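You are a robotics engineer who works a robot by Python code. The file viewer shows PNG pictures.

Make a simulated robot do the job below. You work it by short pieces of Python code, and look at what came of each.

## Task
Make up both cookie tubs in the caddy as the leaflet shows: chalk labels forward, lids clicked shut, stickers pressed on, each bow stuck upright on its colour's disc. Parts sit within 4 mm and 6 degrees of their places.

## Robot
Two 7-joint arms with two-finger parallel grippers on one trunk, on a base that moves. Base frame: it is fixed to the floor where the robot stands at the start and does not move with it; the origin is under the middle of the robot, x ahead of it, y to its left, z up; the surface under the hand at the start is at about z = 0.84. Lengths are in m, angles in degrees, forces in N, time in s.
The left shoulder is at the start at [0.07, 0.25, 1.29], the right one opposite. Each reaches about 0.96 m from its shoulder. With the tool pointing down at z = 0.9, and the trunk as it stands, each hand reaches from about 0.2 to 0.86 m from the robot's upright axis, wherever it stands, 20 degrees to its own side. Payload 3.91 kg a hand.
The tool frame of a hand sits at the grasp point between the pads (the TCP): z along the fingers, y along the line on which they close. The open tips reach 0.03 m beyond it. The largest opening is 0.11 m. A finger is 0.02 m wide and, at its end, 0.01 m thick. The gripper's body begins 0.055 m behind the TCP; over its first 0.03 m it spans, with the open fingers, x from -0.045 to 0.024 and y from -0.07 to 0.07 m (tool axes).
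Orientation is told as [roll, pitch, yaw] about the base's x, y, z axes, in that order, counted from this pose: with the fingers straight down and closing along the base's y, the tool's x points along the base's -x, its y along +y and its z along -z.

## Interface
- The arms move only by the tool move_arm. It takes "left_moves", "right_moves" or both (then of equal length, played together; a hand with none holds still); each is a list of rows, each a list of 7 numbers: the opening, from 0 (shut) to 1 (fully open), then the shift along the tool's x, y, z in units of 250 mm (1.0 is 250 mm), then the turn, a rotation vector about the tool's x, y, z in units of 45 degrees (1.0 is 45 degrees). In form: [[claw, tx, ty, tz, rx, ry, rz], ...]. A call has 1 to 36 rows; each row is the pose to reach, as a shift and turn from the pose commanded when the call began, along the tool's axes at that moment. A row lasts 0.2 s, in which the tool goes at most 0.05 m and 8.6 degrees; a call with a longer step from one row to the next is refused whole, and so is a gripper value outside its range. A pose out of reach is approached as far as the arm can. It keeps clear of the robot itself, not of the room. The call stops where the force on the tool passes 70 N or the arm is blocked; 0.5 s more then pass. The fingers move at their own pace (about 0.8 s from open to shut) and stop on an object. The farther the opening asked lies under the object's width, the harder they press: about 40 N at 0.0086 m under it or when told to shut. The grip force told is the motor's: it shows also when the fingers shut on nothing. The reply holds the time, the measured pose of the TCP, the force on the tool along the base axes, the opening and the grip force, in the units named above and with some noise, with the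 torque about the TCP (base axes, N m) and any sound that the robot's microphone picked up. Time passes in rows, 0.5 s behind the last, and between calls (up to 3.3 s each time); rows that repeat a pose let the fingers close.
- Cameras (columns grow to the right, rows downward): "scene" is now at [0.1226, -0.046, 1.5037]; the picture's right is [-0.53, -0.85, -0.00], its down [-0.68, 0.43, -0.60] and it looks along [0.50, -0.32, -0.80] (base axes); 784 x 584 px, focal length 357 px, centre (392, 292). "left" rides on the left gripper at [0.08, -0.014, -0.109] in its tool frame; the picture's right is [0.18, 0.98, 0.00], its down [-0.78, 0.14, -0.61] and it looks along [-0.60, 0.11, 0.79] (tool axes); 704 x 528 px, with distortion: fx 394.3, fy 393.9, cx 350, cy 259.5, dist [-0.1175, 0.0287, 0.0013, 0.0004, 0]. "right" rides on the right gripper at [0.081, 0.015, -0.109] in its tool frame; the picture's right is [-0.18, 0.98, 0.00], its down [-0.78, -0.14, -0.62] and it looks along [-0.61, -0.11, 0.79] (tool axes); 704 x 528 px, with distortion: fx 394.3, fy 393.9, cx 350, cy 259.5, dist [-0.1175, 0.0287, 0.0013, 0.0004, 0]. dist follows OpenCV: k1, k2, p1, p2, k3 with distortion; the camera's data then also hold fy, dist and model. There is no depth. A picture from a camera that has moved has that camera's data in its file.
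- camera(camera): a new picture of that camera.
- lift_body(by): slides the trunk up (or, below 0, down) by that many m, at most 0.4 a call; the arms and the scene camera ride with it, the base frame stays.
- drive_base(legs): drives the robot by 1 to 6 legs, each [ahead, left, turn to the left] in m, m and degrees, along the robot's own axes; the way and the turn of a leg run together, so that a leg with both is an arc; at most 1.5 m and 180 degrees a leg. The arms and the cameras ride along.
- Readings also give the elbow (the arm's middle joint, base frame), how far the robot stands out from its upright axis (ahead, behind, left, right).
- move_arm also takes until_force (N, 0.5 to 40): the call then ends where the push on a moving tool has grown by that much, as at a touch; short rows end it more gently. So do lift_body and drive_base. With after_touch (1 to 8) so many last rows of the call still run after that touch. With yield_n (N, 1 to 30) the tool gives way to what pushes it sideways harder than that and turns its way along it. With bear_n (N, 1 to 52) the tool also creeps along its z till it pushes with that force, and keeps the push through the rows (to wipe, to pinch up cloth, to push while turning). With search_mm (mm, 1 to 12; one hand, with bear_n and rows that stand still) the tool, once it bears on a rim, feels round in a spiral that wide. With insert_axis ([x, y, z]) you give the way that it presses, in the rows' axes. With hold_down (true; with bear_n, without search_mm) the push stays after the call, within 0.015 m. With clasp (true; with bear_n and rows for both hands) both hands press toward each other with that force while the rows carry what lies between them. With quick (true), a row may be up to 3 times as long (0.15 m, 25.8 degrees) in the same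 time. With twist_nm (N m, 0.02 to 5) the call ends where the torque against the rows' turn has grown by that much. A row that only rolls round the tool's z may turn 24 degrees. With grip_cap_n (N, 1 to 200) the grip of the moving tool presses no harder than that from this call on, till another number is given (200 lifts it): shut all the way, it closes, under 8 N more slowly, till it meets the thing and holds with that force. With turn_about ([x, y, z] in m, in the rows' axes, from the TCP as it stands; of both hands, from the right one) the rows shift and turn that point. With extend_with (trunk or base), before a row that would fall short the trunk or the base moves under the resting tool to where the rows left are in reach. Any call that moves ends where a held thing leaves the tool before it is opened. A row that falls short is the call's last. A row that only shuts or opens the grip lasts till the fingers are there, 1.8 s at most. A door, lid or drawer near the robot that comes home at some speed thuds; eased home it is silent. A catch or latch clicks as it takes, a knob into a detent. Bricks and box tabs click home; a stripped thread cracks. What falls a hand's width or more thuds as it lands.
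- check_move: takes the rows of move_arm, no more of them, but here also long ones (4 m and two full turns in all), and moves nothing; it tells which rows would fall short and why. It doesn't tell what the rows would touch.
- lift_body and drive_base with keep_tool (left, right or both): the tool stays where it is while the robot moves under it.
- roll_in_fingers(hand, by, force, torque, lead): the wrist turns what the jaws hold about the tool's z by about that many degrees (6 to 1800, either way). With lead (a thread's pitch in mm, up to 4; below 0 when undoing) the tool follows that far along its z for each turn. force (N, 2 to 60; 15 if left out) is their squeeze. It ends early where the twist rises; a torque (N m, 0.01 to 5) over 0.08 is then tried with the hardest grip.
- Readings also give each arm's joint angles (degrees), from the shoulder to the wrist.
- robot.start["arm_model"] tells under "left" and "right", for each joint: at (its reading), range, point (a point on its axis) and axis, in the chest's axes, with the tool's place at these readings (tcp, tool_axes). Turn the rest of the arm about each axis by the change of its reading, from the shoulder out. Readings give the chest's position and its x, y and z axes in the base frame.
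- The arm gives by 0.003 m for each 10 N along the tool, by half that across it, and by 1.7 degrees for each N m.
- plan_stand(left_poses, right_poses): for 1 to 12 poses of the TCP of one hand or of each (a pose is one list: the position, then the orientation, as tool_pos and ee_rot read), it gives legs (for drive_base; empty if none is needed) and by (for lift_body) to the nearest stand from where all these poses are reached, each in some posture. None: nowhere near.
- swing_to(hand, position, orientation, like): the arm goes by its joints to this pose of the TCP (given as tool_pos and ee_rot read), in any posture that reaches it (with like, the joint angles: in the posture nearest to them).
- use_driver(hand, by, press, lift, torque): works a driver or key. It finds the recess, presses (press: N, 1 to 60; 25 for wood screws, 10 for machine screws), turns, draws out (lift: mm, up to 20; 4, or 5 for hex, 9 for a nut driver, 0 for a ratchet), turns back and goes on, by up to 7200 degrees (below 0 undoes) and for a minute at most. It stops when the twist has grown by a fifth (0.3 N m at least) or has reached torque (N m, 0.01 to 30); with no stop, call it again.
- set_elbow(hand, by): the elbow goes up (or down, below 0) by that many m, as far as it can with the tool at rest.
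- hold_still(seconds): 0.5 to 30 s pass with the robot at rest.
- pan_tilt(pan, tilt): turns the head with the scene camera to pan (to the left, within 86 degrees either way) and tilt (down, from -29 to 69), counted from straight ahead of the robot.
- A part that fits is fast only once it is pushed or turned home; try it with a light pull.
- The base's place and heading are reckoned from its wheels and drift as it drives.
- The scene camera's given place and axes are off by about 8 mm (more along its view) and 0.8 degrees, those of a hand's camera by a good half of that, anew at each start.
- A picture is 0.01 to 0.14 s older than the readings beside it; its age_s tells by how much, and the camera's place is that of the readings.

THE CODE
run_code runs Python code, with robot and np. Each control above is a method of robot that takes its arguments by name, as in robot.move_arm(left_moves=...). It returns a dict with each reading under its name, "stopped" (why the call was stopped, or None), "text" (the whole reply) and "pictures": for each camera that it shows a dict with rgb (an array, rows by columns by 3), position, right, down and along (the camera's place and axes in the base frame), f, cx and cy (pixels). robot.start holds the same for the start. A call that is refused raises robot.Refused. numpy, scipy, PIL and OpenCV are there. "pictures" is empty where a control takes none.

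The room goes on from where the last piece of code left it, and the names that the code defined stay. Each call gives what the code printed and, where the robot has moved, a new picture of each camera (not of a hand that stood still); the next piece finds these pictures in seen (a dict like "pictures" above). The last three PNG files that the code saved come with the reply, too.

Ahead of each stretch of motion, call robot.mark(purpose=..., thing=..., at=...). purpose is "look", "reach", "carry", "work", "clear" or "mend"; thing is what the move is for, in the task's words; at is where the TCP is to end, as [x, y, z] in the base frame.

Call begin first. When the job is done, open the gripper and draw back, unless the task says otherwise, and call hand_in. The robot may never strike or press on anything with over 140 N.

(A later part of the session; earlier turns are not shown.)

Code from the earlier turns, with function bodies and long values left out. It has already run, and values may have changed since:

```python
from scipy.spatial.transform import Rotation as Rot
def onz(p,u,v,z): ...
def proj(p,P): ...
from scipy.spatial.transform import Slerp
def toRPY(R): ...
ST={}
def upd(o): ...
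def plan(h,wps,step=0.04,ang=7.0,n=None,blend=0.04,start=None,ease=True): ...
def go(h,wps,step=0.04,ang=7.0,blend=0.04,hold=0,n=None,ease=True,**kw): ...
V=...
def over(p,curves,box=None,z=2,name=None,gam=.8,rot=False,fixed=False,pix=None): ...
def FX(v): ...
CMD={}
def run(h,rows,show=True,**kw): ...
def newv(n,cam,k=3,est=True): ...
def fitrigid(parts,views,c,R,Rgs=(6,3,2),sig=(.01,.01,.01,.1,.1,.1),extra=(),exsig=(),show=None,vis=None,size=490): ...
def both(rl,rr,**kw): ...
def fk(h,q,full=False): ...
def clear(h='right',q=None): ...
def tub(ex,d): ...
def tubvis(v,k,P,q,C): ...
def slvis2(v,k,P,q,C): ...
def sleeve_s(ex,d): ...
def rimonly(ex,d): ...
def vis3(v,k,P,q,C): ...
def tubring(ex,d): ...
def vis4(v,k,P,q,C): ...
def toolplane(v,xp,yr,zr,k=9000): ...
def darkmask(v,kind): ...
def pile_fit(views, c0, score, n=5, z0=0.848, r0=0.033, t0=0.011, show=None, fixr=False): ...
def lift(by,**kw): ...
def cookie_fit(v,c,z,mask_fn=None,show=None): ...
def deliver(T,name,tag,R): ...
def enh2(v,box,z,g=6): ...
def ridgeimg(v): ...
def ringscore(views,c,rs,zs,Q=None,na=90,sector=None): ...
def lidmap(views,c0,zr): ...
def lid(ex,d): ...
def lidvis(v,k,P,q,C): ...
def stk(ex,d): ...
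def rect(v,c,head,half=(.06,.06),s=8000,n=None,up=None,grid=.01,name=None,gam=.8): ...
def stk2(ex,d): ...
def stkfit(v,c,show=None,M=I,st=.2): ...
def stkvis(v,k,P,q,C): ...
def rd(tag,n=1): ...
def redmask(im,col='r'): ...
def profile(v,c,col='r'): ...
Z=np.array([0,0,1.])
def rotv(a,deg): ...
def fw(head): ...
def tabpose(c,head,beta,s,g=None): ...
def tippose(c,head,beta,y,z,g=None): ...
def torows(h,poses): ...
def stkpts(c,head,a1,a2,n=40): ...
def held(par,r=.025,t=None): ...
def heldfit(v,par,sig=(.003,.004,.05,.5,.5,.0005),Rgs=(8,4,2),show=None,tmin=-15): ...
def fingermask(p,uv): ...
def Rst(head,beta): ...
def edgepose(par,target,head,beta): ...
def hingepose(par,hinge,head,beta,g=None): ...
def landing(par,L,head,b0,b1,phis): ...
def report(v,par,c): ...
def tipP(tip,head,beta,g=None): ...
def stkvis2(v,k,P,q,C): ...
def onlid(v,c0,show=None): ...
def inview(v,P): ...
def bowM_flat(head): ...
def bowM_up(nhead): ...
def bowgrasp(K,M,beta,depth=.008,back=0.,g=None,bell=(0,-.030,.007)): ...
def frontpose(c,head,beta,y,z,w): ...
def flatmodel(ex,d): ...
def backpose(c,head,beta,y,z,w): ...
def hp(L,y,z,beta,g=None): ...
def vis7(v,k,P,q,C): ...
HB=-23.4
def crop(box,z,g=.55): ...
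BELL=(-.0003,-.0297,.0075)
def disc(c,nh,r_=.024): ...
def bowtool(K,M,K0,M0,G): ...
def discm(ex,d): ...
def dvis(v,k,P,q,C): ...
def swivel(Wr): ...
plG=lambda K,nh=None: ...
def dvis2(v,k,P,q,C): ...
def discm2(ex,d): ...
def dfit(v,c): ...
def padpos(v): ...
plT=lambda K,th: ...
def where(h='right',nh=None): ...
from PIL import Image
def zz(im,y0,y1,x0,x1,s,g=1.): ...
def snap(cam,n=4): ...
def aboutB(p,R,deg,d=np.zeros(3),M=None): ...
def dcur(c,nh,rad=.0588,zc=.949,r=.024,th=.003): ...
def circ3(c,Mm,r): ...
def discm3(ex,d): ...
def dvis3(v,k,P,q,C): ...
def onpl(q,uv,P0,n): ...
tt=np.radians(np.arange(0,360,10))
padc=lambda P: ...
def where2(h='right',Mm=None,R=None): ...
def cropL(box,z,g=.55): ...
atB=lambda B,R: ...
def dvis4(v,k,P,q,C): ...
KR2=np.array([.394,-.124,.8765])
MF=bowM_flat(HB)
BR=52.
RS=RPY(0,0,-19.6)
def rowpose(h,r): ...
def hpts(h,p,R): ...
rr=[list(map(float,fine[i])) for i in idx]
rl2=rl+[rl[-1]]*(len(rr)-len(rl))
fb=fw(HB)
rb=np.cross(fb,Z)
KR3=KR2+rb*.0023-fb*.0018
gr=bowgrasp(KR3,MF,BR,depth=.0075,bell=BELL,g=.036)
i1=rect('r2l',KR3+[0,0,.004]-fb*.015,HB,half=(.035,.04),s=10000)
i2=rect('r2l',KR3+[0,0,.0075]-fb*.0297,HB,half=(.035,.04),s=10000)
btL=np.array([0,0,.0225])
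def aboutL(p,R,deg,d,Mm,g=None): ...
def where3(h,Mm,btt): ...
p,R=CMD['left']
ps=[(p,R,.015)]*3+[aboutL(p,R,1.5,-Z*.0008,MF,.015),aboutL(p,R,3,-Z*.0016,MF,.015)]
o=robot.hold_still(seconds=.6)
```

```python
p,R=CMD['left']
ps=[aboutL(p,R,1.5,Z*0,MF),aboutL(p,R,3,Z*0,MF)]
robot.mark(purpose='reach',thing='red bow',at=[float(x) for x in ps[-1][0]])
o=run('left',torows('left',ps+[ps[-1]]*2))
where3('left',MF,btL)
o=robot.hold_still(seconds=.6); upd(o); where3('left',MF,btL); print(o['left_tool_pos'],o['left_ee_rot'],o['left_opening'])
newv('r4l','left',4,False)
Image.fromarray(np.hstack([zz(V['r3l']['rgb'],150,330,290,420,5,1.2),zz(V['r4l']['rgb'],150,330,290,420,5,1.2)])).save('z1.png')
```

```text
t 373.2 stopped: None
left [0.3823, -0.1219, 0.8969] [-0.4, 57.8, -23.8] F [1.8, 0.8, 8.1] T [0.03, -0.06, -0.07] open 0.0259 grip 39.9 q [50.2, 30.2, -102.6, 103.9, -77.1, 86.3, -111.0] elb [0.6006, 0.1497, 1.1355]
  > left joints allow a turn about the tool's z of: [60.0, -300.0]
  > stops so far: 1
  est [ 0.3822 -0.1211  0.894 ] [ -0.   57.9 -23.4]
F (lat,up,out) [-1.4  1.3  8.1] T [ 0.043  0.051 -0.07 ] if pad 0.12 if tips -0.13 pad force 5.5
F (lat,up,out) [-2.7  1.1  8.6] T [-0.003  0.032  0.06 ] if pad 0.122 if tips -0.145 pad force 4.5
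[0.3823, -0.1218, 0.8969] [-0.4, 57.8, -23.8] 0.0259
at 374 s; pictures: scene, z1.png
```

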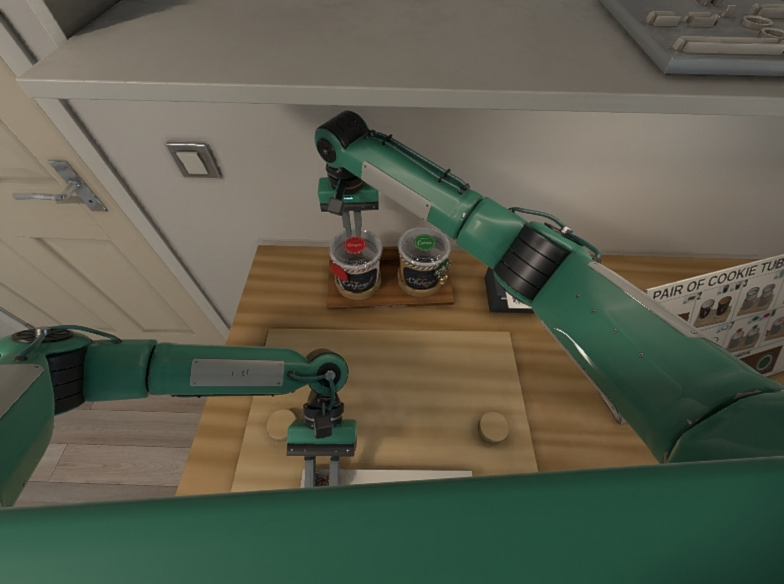

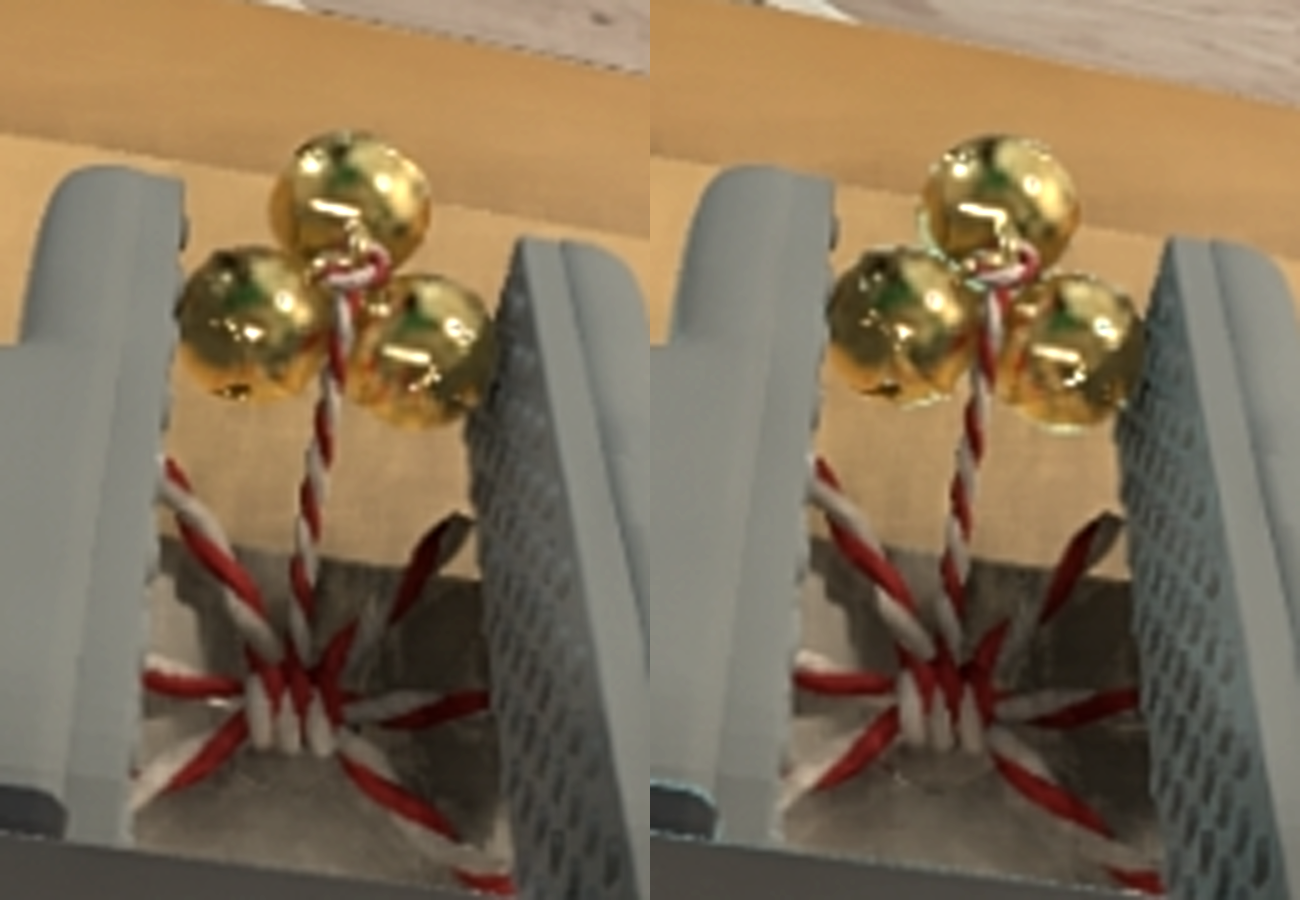

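```python
GL=(np.array([0.3821,-0.1213,0.8970]),CMD['left'][1].copy())
print('bells in tool',GL[1].T@(KR3+MF@np.array(BELL)-GL[0]))
p,R=CMD['left']
robot.mark(purpose='work',thing='lift the red bow off the bar',at=[float(x) for x in p+[0,0,.018]])
o=run('left',torows('left',[(p+[0,0,z/1000],R,None) for z in (2,4,6,8.5,12,18)]))
newv('r5l','left',4,True)
Image.fromarray(np.hstack([zz(V['r4l']['rgb'],150,330,290,420,5,1.2),zz(V['r5l']['rgb'],150,330,290,420,5,1.2)])).save('z1.png')
cL,sL=onlid('r1r',np.array([.7968,-.3325,.985]))
ims=[]
for nh in (118.5,):
    Mm=bowM_up(nh); cc=np.array([cL[0],cL[1],.9483])+Mm[:,2]*.0565
    over(V['r1r'],[circ3(cc,Mm,.0236),circ3(cc-Mm[:,2]*.0033,Mm,.0236)],box=(355,0,475,90),z=11,name='z2.png')
```

```text
bells in tool [-0.0004  0.0002  0.0233]
t 375.3 stopped: None
left [0.3822, -0.1199, 0.912] [-0.4, 57.8, -23.8] F [0.0, -0.5, 0.4] T [0.0, -0.02, -0.01] open 0.0259 grip 40.1 q [51.1, 31.1, -102.0, 106.3, -76.4, 86.7, -109.4] elb [0.6051, 0.159, 1.1376]
  > left joints allow a turn about the tool's z of: [60.0, -300.0]
  > stops so far: 1
  est [ 0.3822 -0.1208  0.912 ] [ -0.1  57.9 -23.5]
c [ 0.7965 -0.3333  0.985 ] axis [ 0.0005 -0.0005  1.    ] heading 0.0 ex [0.0059 0.0524 0.0103 0.0476] sd mm/deg [0.1 0.1 0.3] [0.2 0.2 0. ] [0. 0. 0. 0.] cost 43.4 [('r1r', 0, 20), ('r1r', 1, 30), ('r1r', 2, 27)]
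c [ 0.7983 -0.334   0.9888] axis [ 0.0017 -0.0018  1.    ] heading 0.0 ex [0.0215] sd mm/deg [0.3 0.2 0.9] [0.6 0.6 0. ] [0.] cost 24.8 [('r1r', 0, 29), ('r1r', 1, 9)]
sticker - lid (right,fwd,up) mm [0.  1.9 3.8]
at 375 s; pictures: scene, left, z1.png, z2.png
```

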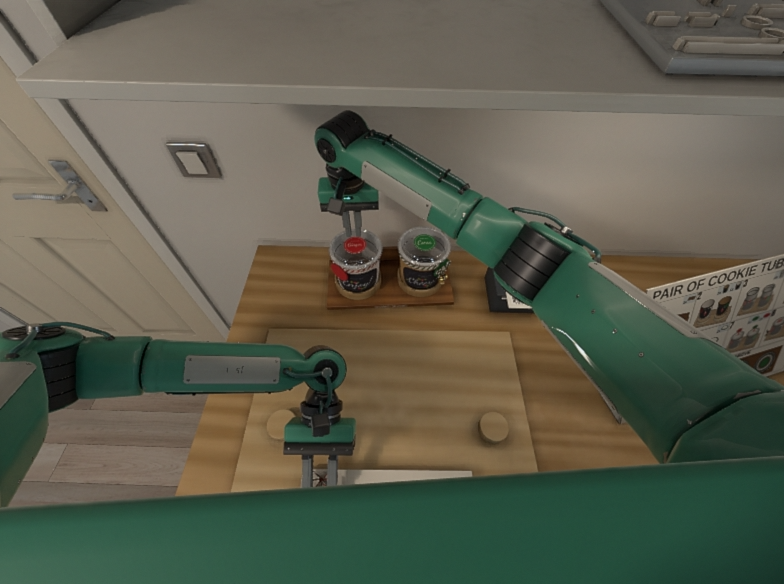

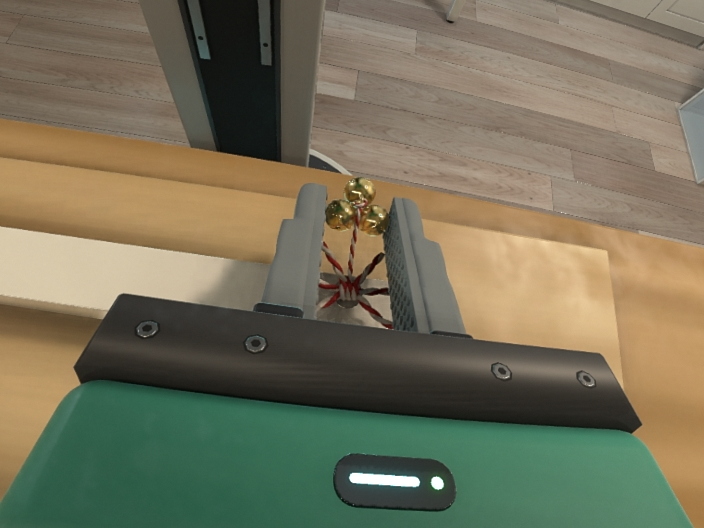

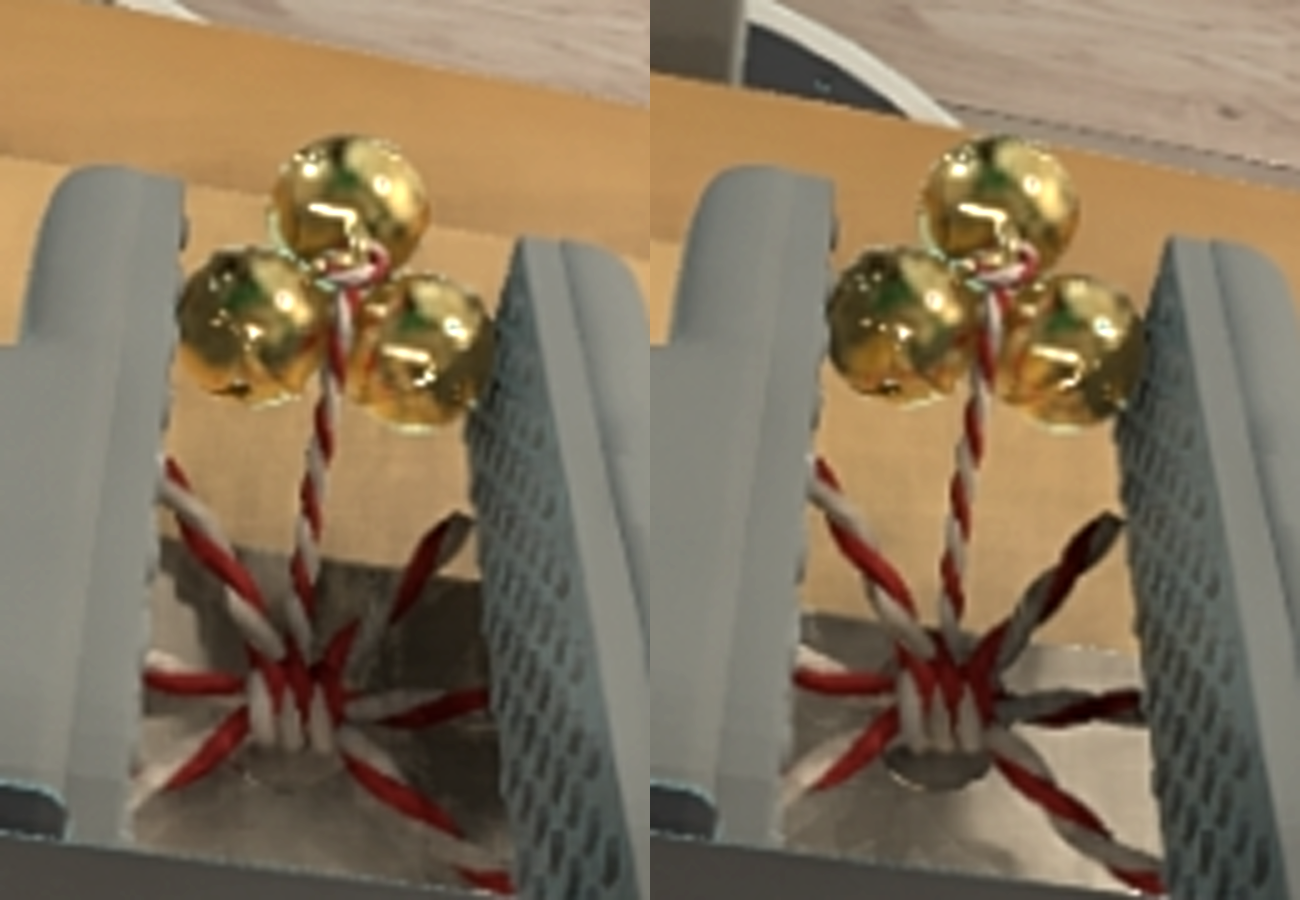

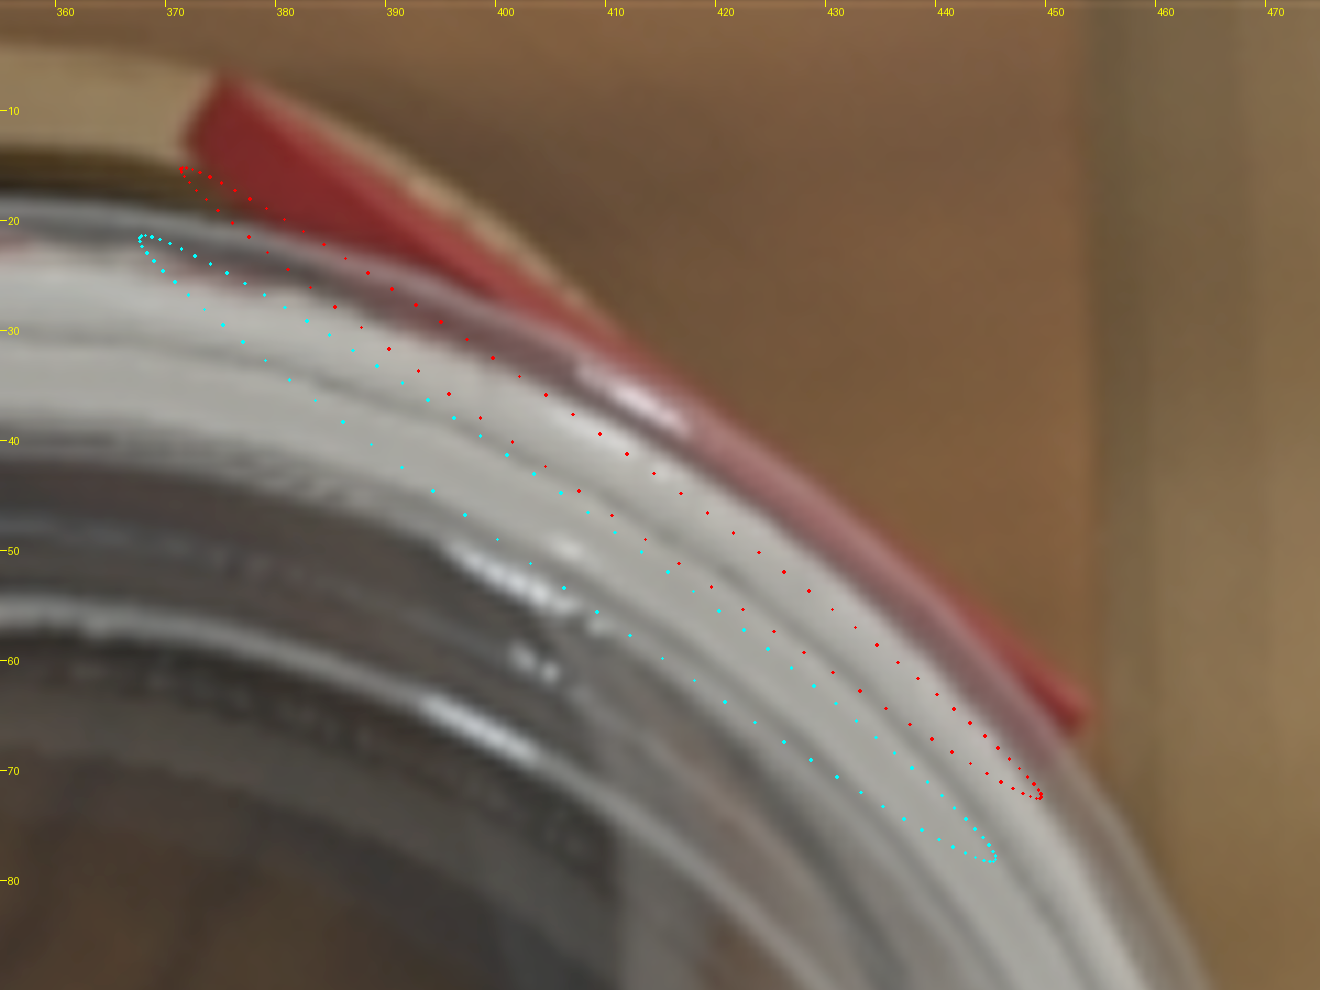

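```python
q=FX('r1r')
A=onz(q,375.3,6.6,.9483); B=onz(q,454.4,64.2,.9483); d=B-A
nhL=np.degrees(np.arctan2(d[1],d[0]))+90; cR=(A+B)/2
print(A,B,np.linalg.norm(d),'normal heading',nhL,'centre',cR,'from lid',np.linalg.norm((cR-cL)[:2]),np.degrees(np.arctan2(*(cR-cL)[1::-1])))
ML=bowM_up(nhL); nL=ML[:,2]
over(V['r1r'],[circ3(cR,ML,.0236),circ3(cR-nL*.0033,ML,.0236)],box=(355,0,475,90),z=11,name='z1.png')
# pad centre on the bar, from the hover picture
q2=FX('r2l'); KLp=KR3+MF@np.array([0,.0012,0])
rect('r5l',CMD['left'][0]+(KLp-GL[0]),HB,half=(.014,.014),s=30000,grid=.002,name='z2.png',gam=.6)
plL=lambda K,Mm=None,th=0: bowtool(K,(ML if Mm is None else Mm)@Rot.from_rotvec([np.radians(th),0,0]).as_matrix(),KLp,MF,GL)
DLl=cR+[-.002,0.0008,0]   # left-arm frame
w=plL(DLl); print(w[0],toRPY(w[1]))
```

```text
[ 0.7462 -0.2915  0.9483] [ 0.7887 -0.2685  0.9483] 0.04839205672912912 normal heading 118.40406278819685 centre [ 0.7675 -0.28    0.9483] from lid 0.060696533537823415 118.55498567942062
[ 0.7559 -0.2614  0.9369] [  0.0391 -32.0667 -61.6202]
at 375 s; pictures: z1.png, z2.png
```

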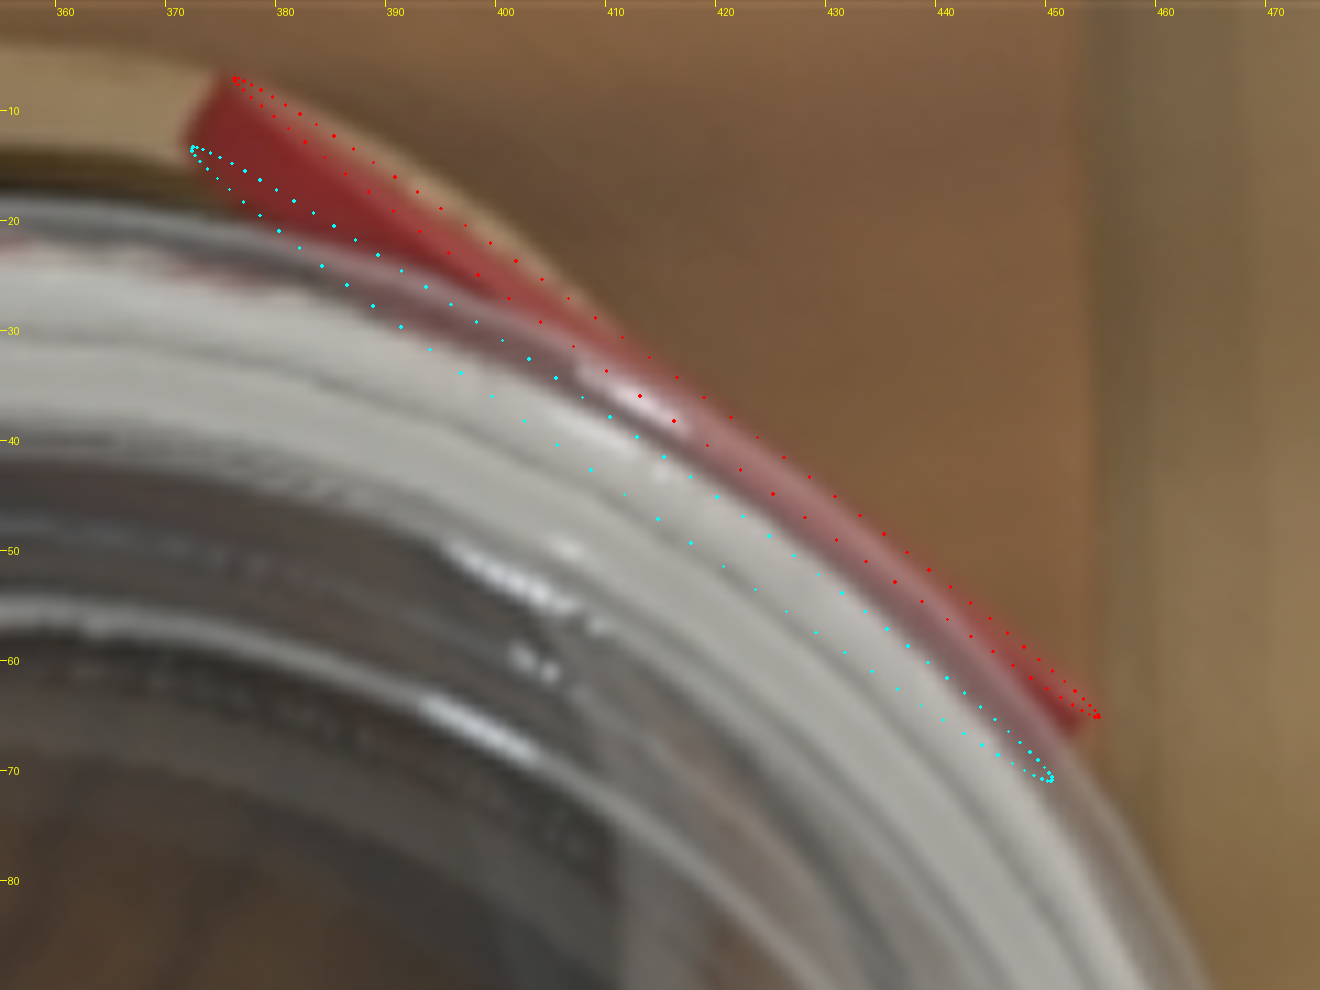

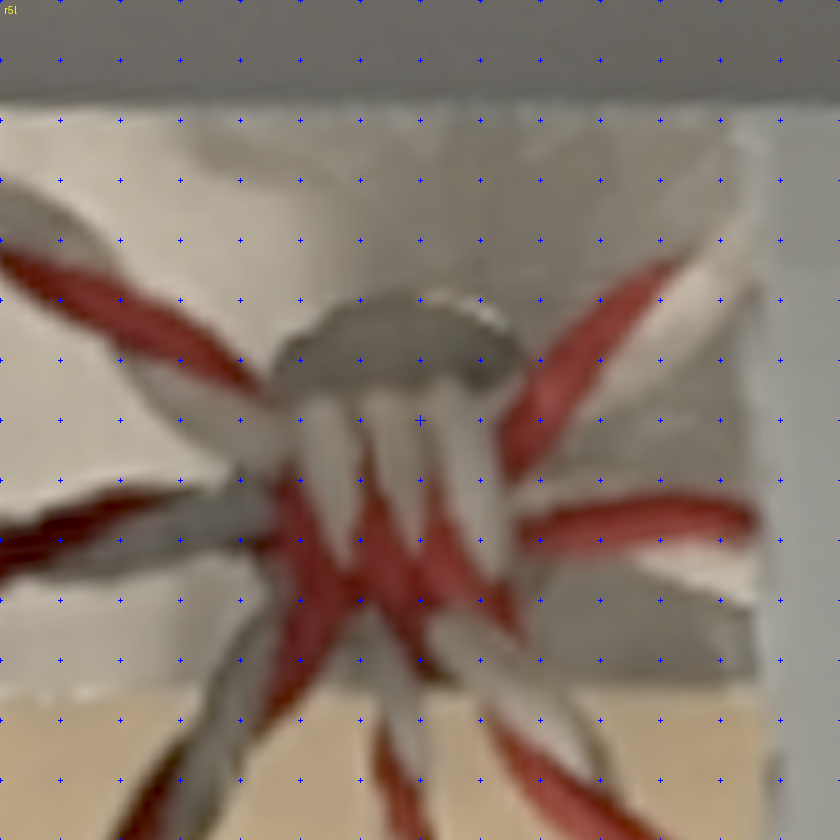

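```python
KLp=KR3+MF@np.array([-.0006,0,0])
wS=plL(DLl+nL*.024); p,R=CMD['left']; sl=Slerp([0,1],Rot.from_matrix([R,wS[1]]))
rl=plan('left',[(p+[.02,0,.04],sl(.1).as_matrix(),None),([.62,-.15,.975],sl(.72).as_matrix(),None),(wS[0]+nL*.03+Z*.008,sl(.97).as_matrix(),None),wS],step=.034,ang=7.2,blend=.05)
pR,RR=CMD['right']; N=len(rl)
zs=np.interp(np.arange(1,N+1),[0,N-10,N-5,N-1],[pR[2],pR[2],1.023,1.0148])
rr=torows('right',[([*(pR[:2]+(np.array([.7965,-.3333])-pR[:2])*min(1,(pR[2]-z)/.02)),z],RS,None) for z in zs])
t_=robot.check_move(left_moves=rl,right_moves=rr)['text']; print(N,t_)
ds=[]
for i in range(N):
    A=hpts('left',*rowpose('left',rl[i])); B=hpts('right',*rowpose('right',rr[i])); ds.append(float(np.linalg.norm(A[:,None]-B[None],axis=2).min().round(3))); print(A[0].round(3),A[5].round(3),A[7].round(3),ds[-1])
if 'every row' in t_:
    robot.mark(purpose='carry',thing='red bow',at=[float(x) for x in plL(DLl)[0]])
    o=both(rl,rr)
    newv('r6l','left',5,True); newv('r6r','right',5,False)
```

```text
16 every row is in reach
[ 0.368 -0.111  0.911] [ 0.423 -0.15   1.057] [ 0.532 -0.183  1.039] 0.253
[ 0.388 -0.113  0.93 ] [ 0.429 -0.141  1.083] [ 0.537 -0.18   1.077] 0.235
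[ 0.415 -0.117  0.933] [ 0.442 -0.134  1.091] [ 0.548 -0.177  1.097] 0.221
[ 0.443 -0.121  0.933] [ 0.455 -0.127  1.094] [ 0.559 -0.173  1.113] 0.21
[ 0.471 -0.126  0.934] [ 0.47  -0.119  1.095] [ 0.569 -0.167  1.127] 0.203
[ 0.499 -0.131  0.936] [ 0.485 -0.112  1.095] [ 0.579 -0.16   1.139] 0.199
[ 0.528 -0.137  0.937] [ 0.501 -0.104  1.093] [ 0.589 -0.152  1.148] 0.196
[ 0.556 -0.142  0.939] [ 0.517 -0.096  1.089] [ 0.598 -0.142  1.155] 0.197
[ 0.584 -0.148  0.942] [ 0.535 -0.088  1.083] [ 0.608 -0.132  1.16 ] 0.199
[ 0.613 -0.157  0.942] [ 0.555 -0.085  1.073] [ 0.619 -0.124  1.16 ] 0.182
[ 0.642 -0.17   0.939] [ 0.577 -0.086  1.06 ] [ 0.633 -0.122  1.154] 0.166
[ 0.672 -0.187  0.934] [ 0.601 -0.093  1.043] [ 0.649 -0.124  1.143] 0.152
[ 0.702 -0.206  0.927] [ 0.626 -0.102  1.025] [ 0.665 -0.128  1.129] 0.141
[ 0.731 -0.225  0.921] [ 0.652 -0.113  1.005] [ 0.682 -0.131  1.114] 0.135
[ 0.746 -0.244  0.915] [ 0.666 -0.128  0.993] [ 0.692 -0.144  1.104] 0.121
[ 0.752 -0.255  0.913] [ 0.671 -0.137  0.988] [ 0.696 -0.152  1.099] 0.116
t 379.1 stopped: None
left [0.7434, -0.2389, 0.9375] [-0.1, -32.1, -61.4] F [0.2, 0.5, 0.6] T [0.02, -0.01, 0.0] open 0.0259 grip 40.4 q [62.3, 39.3, -93.6, 98.8, -132.2, 44.1, -148.9] elb [0.6337, 0.1983, 1.2141]
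right [0.7969, -0.3333, 1.0192] [0.1, -0.1, -19.6] F [-0.7, -0.5, 7.6] T [-0.12, 0.06, -0.02] open 0.0094 grip 0.8 q [61.9, -0.6, -61.8, 57.6, 51.1, -95.8, 49.1] elb [0.4639, -0.5008, 1.1854]
  > left joints allow a turn about the tool's z of: [80.0, -360.0]
  > right joints allow a turn about the tool's z of: [140.0, -220.0]
  > stops so far: 1
  est left [ 0.7438 -0.2402  0.938 ] [  0.  -32.1 -61.6]
  est right [ 0.7965 -0.3333  1.0148] [  0.    0.  -19.6]
at 379 s; pictures: scene, right, left
```

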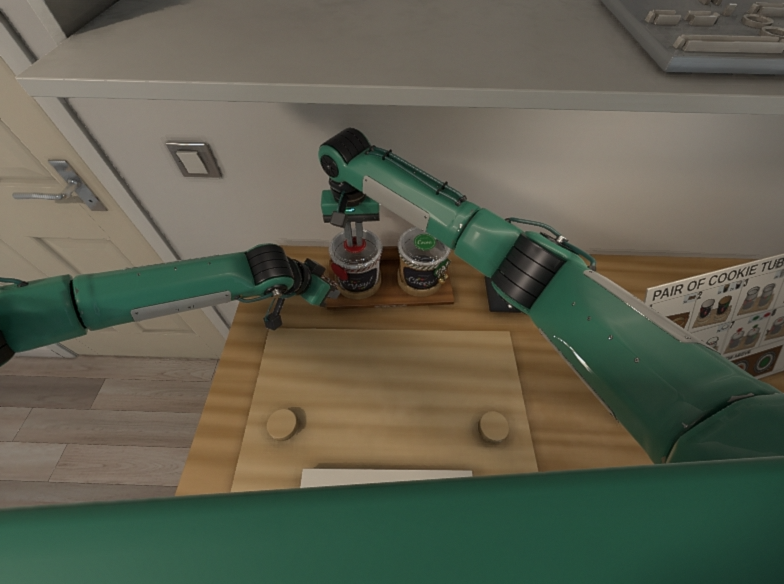

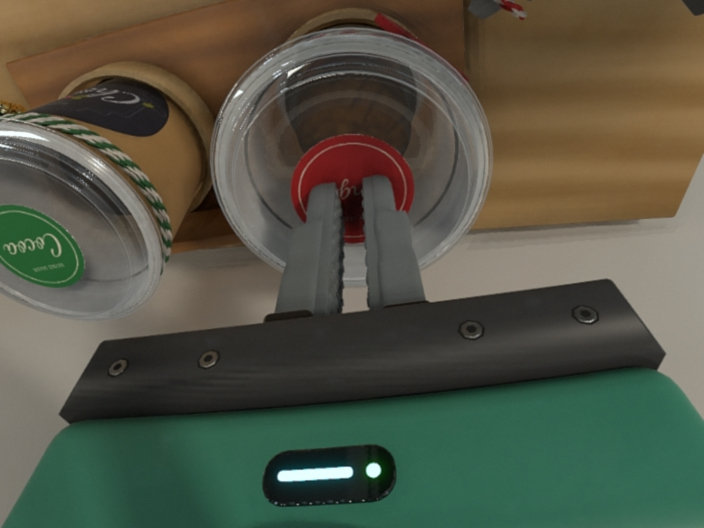

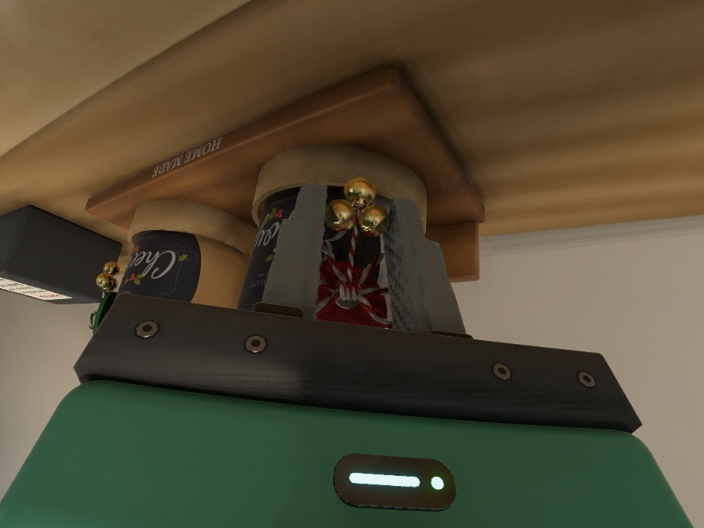

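```python
def dvisL(v,k,P,q,C):
    uv=proj(q,P); return (uv[:,1]<275)&(uv[:,0]>326)&(uv[:,0]<382)&(np.abs(uv[:,0]-353)>4)
dcL,_,e=fitrigid(discm3,['r6l'],DLl,ML,extra=[.0238],exsig=[.0002],sig=(.002,.002,.004,1e-3,1e-3,1e-3),Rgs=(7,4,2),vis=dvisL)
def padL(v):
    T=V[v]['tR']@GL[1].T; return V[v]['tp']+T@(KLp-GL[0])
print('disc - guess',((dcL-DLl)@ML*1000).round(1),' pad - disc',((padL('r6l')-dcL)@ML*1000).round(1))
padcL=lambda P:P+np.stack([.0058*np.cos(tt),.0058*np.sin(tt),0*tt],1)@ML.T
over(V['r6l'],[circ3(dcL,ML,e[0]),padcL(padL('r6l')+nL*.0005),padcL(dcL+nL*((padL('r6l')-dcL)@nL+.0005))],box=(305,230,405,330),z=10,gam=.5,name='z1.png')
q=FX('r6r')
over(V['r6r'],[circ3(cR,ML,.0238),circ3(cR-nL*.0033,ML,.0238)],box=(360,0,560,100),z=7,name='z2.png')
```

```text
c [ 0.7645 -0.28    0.9498] axis [-0.4757  0.8796 -0.    ] heading -151.6 ex [0.0238] sd mm/deg [1.2 1.6 0.7] [0.1 0.1 0.1] [0.2] cost 6.5 [('r6l', 0, 25)]
disc - guess [ 1.2  1.5 -0.2]  pad - disc [-1.3 -1.6 24.7]
at 379 s; pictures: z1.png, z2.png
```

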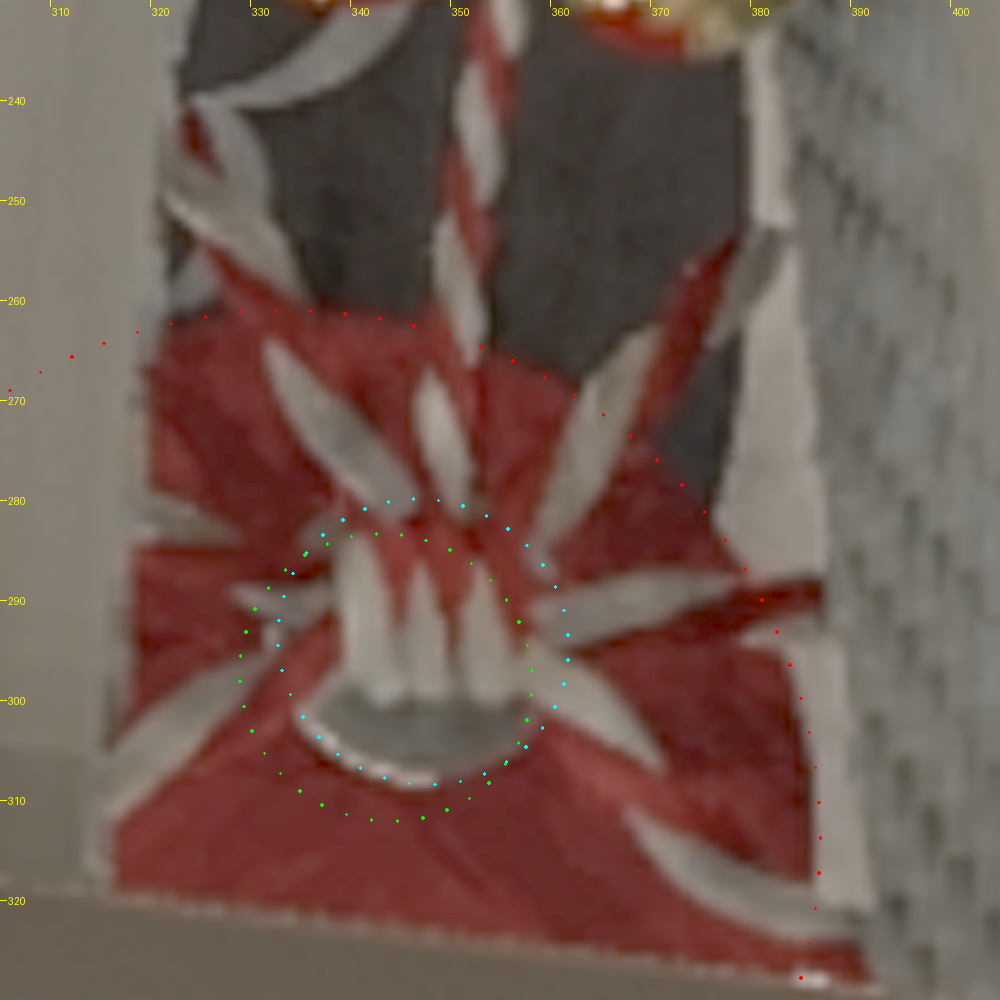

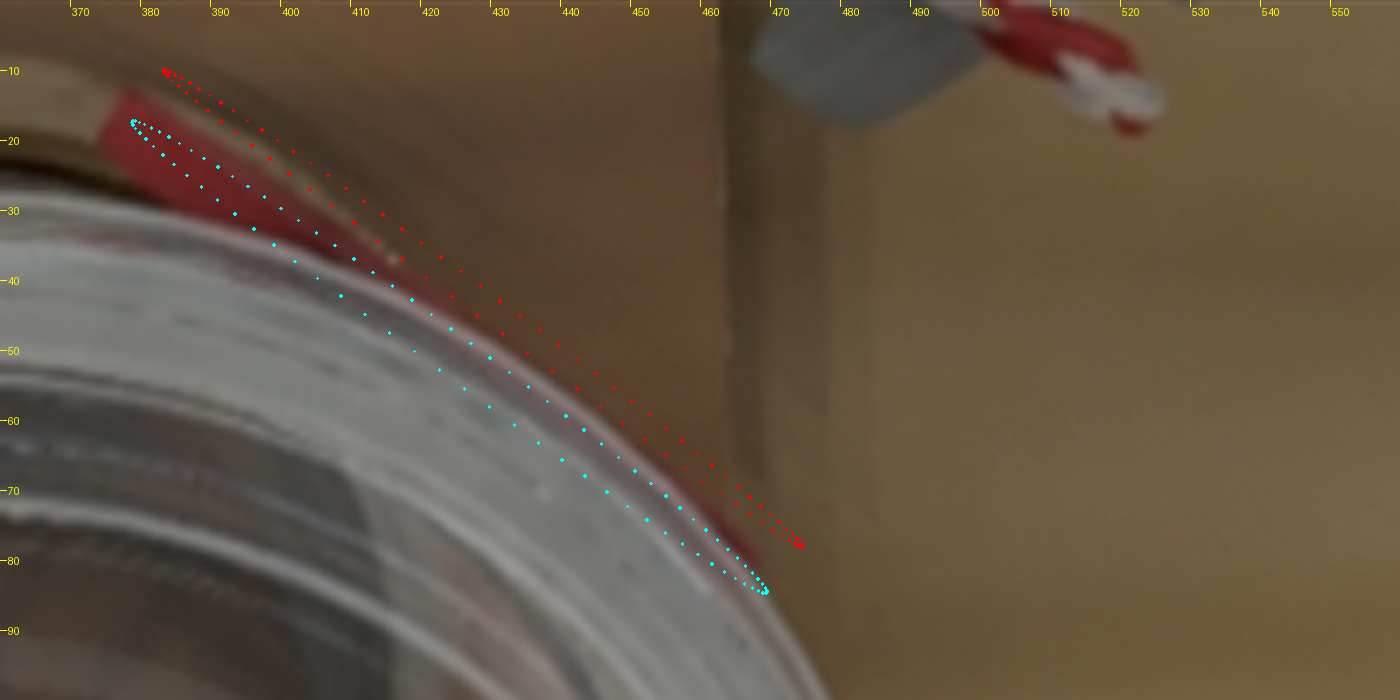

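```python
q=FX('r6r')
A=onz(q,378.3,12.8,.9485); B=onz(q,468.8,79.5,.9485); Lp=onz(q,522,14.5,.9550); Tp=onz(q,467.5,8,.914)
cR2=(A+B)/2; d=B-A
print('disc',cR2,np.linalg.norm(d),np.degrees(np.arctan2(d[1],d[0]))+90,'loop end',((Lp-cR2)@ML*1000).round(1),'tip',((Tp-cR2)@ML*1000).round(1))
cL2,_=onlid('r6r',np.array([.7965,-.3333,.985])); print('disc from lid',((cR2-cL2)@ML*1000).round(1))
print('model tip',((CMD['left'][0]+CMD['left'][1]@[-.01,0,.03]-dcL)@ML*1000).round(1))
```

```text
disc [ 0.7677 -0.2822  0.9485] 0.048667232214754066 118.03023944921364 loop end [-23.1   6.5  31.6] tip [-14.  -34.5  24.1]
c [ 0.796  -0.3337  0.9848] axis [-0.0001  0.0002  1.    ] heading 0.0 ex [0.0059 0.0524 0.0103 0.0476] sd mm/deg [0.1 0.1 0.2] [0.2 0.2 0. ] [0. 0. 0. 0.] cost 44.4 [('r6r', 0, 13), ('r6r', 1, 22), ('r6r', 2, 30)]
c [ 0.7978 -0.3342  0.9915] axis [-0.0004  0.0005  1.    ] heading 0.0 ex [0.0215] sd mm/deg [0.3 0.2 0.9] [0.5 0.6 0. ] [0.] cost 15.3 [('r6r', 0, 24), ('r6r', 1, 3)]
sticker - lid (right,fwd,up) mm [-0.2  1.9  6.7]
disc from lid [  0.3 -36.3  58.8]
model tip [ -0.8 -31.9  20.5]
at 379 s; pictures: none, as the robot has not moved
```

```python
c0=dcL-nL*.0038
def fitL(v,c0):
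    Rl=ML
    c,_,e=fitrigid(discm3,[v],c0,Rl,extra=[.0239],exsig=[.0001],sig=(.002,.002,.004,1e-3,1e-3,1e-3),Rgs=(5,3,2),vis=dvisL)
    o_=np.array(FX(v)['position']); c=o_+(c-o_)*((c0-o_)@nL)/((c-o_)@nL); return c
dL=fitL('r6l',c0); print(dL,((dL-dcL)@ML*1000).round(1))
ps=[plL(dL+nL*d) for d in (.024,.016,.010,.006,.004)]
pR,RR=CMD['right']
rr=torows('right',[(pR-Z*z,RR,None) for z in (.0006,.0012,.0018,.0018,.0018)])
robot.mark(purpose='carry',thing='red bow',at=[float(x) for x in plL(dL)[0]])
o=both(torows('left',ps),rr)
if abs(CMD['right'][0][2]-1.013)>1e-3: CMD['right']=(pR-Z*.0018,RR)
newv('r7l','left',5,True); newv('r7r','right',5,False)
d7=fitL('r7l',dL); print('pad - disc',((padL('r7l')-d7)@ML*1000).round(1))
over(V['r7l'],[circ3(d7,ML,.0239),padcL(padL('r7l')+nL*.0005),padcL(d7+nL*((padL('r7l')-d7)@nL+.0005))],box=(305,220,405,330),z=9,gam=.5,name='z1.png')
over(V['r7r'],[],box=(360,0,520,100),z=9,name='z2.png')
```

```text
c [ 0.7664 -0.283   0.9486] axis [-0.4757  0.8796  0.    ] heading -151.6 ex [0.0239] sd mm/deg [1.2 1.6 0.7] [0.1 0.1 0.1] [0.1] cost 6.2 [('r6l', 0, 25)]
[ 0.7666 -0.2832  0.9485] [-0.3 -1.3 -3.8]
  (pose reset; off by [0.0003 0.0002 0.0062] 0.2 )
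t 380.4 stopped: None
left [0.7551, -0.2619, 0.9387] [0.0, -32.1, -61.4] F [-0.4, -0.2, -1.0] T [-0.01, -0.01, 0.02] open 0.0259 grip 40.1 q [63.3, 36.0, -93.4, 95.2, -130.4, 44.4, -149.9] elb [0.6415, 0.1732, 1.2169]
right [0.7968, -0.3331, 1.0192] [0.1, -0.2, -19.6] F [-0.1, -1.3, 9.3] T [-0.07, 0.03, 0.02] open 0.0094 grip 0.5 q [61.9, -0.6, -61.8, 57.8, 51.0, -95.8, 49.2] elb [0.4639, -0.5008, 1.1854]
  > left joints allow a turn about the tool's z of: [80.0, -360.0]
  > right joints allow a turn about the tool's z of: [140.0, -220.0]
  > stops so far: 1
  est left [ 0.7547 -0.2621  0.9384] [  0.  -32.1 -61.6]
  est right [ 0.7968 -0.3331  1.0192] [  0.1  -0.2 -19.6]
c [ 0.7667 -0.2825  0.9474] axis [-0.4757  0.8796 -0.    ] heading -151.6 ex [0.0239] sd mm/deg [1.2 1.6 0.8] [0.1 0.1 0.1] [0.1] cost 4.8 [('r7l', 0, 30)]
pad - disc [0.3 1.3 4. ]
at 380 s; pictures: scene, left, z1.png, z2.png
```

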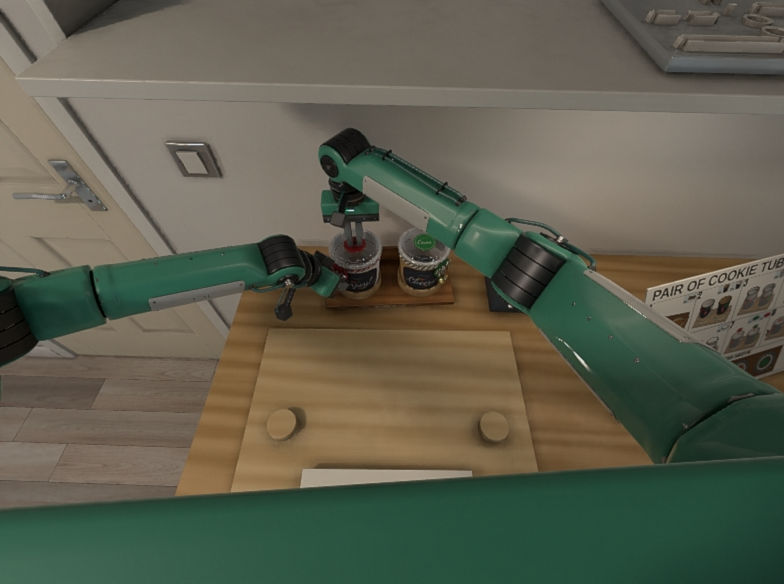

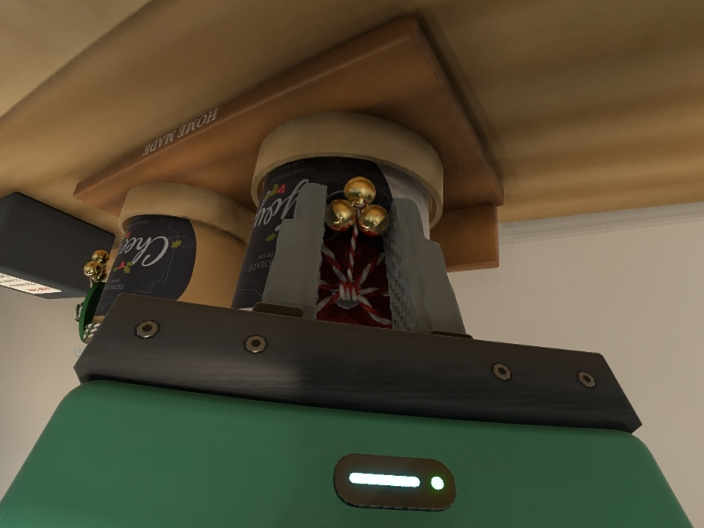

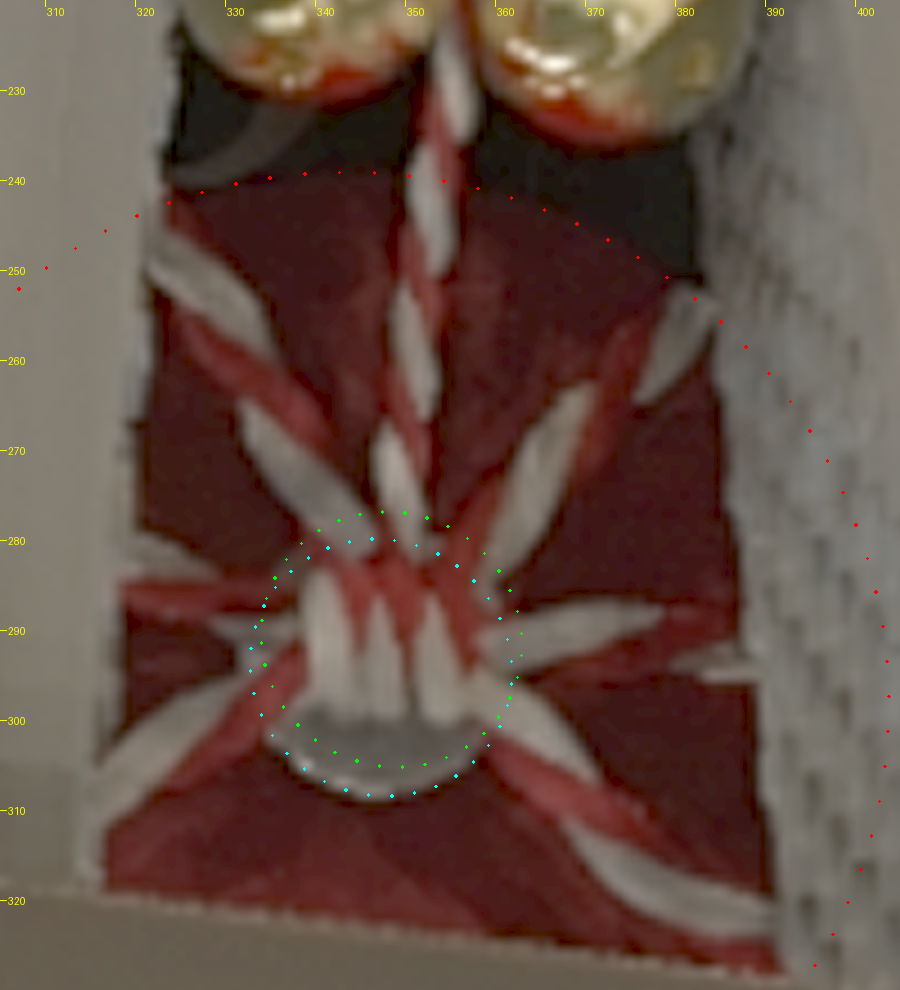

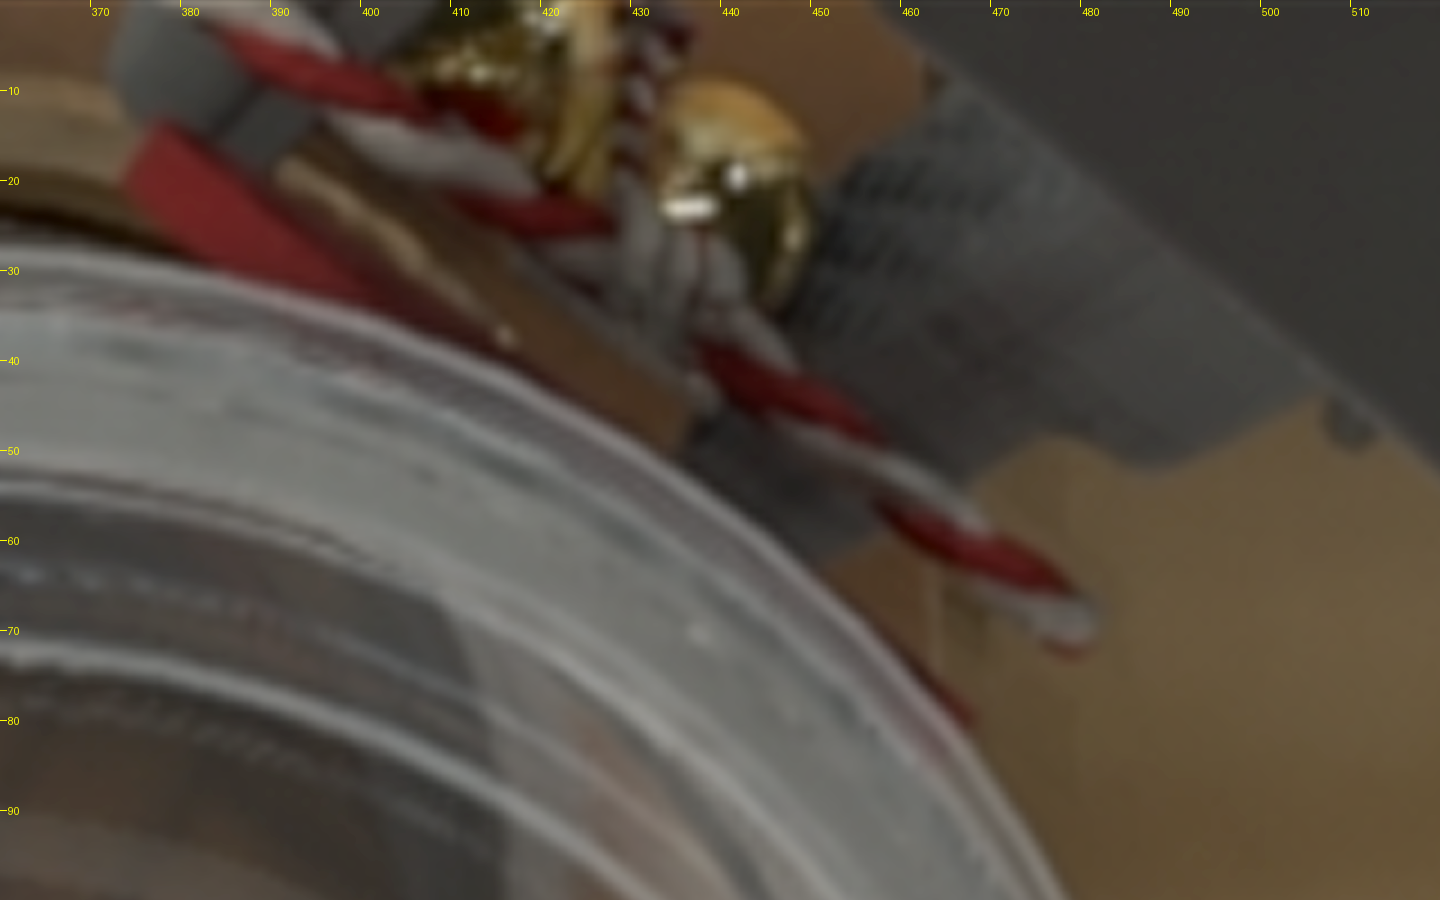

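```python
dT=dL-Z*.0010-ML[:,0]*.0002-nL*.0003
ps=[plL(dT+nL*d,th=t_) for d,t_ in ((.003,-.5),(.0015,-1),(0,-1),(-.0015,-1),(-.0026,-1),(-.0033,-1))]
robot.mark(purpose='work',thing='press the red bow on the red disc',at=[float(x) for x in ps[-1][0]])
o=run('left',torows('left',ps))
o=robot.hold_still(seconds=2); upd(o); where3('left',ML,np.array([-.0004,0,.0233])); print(o['left_force'],o['left_torque'],o['left_tool_pos'],o['right_force'])
newv('r8l','left',4,False); newv('r8r','right',4,False)
Image.fromarray(np.hstack([zz(V['r7r']['rgb'],0,100,365,495,6,1.5),zz(V['r8r']['rgb'],0,100,365,495,6,1.5)])).save('z1.png')
Image.fromarray(np.hstack([zz(V['r7l']['rgb'],160,335,290,420,5,2.5),zz(V['r8l']['rgb'],160,335,290,420,5,2.5)])).save('z2.png')
```

```text
t 381.8 stopped: None
left [0.7579, -0.2657, 0.9371] [-0.1, -31.0, -61.5] F [-6.3, 6.4, 3.0] T [-0.05, -0.12, -0.07] open 0.0259 grip 39.9 q [63.8, 34.9, -93.7, 93.8, -128.6, 45.0, -151.1] elb [0.6454, 0.1655, 1.2126]
  > left joints allow a turn about the tool's z of: [80.0, -360.0]
  > stops so far: 1
  est [ 0.7583 -0.2686  0.9377] [  0.  -31.1 -61.6]
F (lat,up,out) [1.6 3.  8.7] T [ 0.037 -0.12  -0.048] if pad 0.155 if tips -0.107 pad force 4.6
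[-5.6, 6.9, 3.0] [-0.01, -0.06, -0.12] [0.7581, -0.2656, 0.9372] [1.8, -2.8, 8.7]
at 384 s; pictures: scene, left, z1.png, z2.png
```

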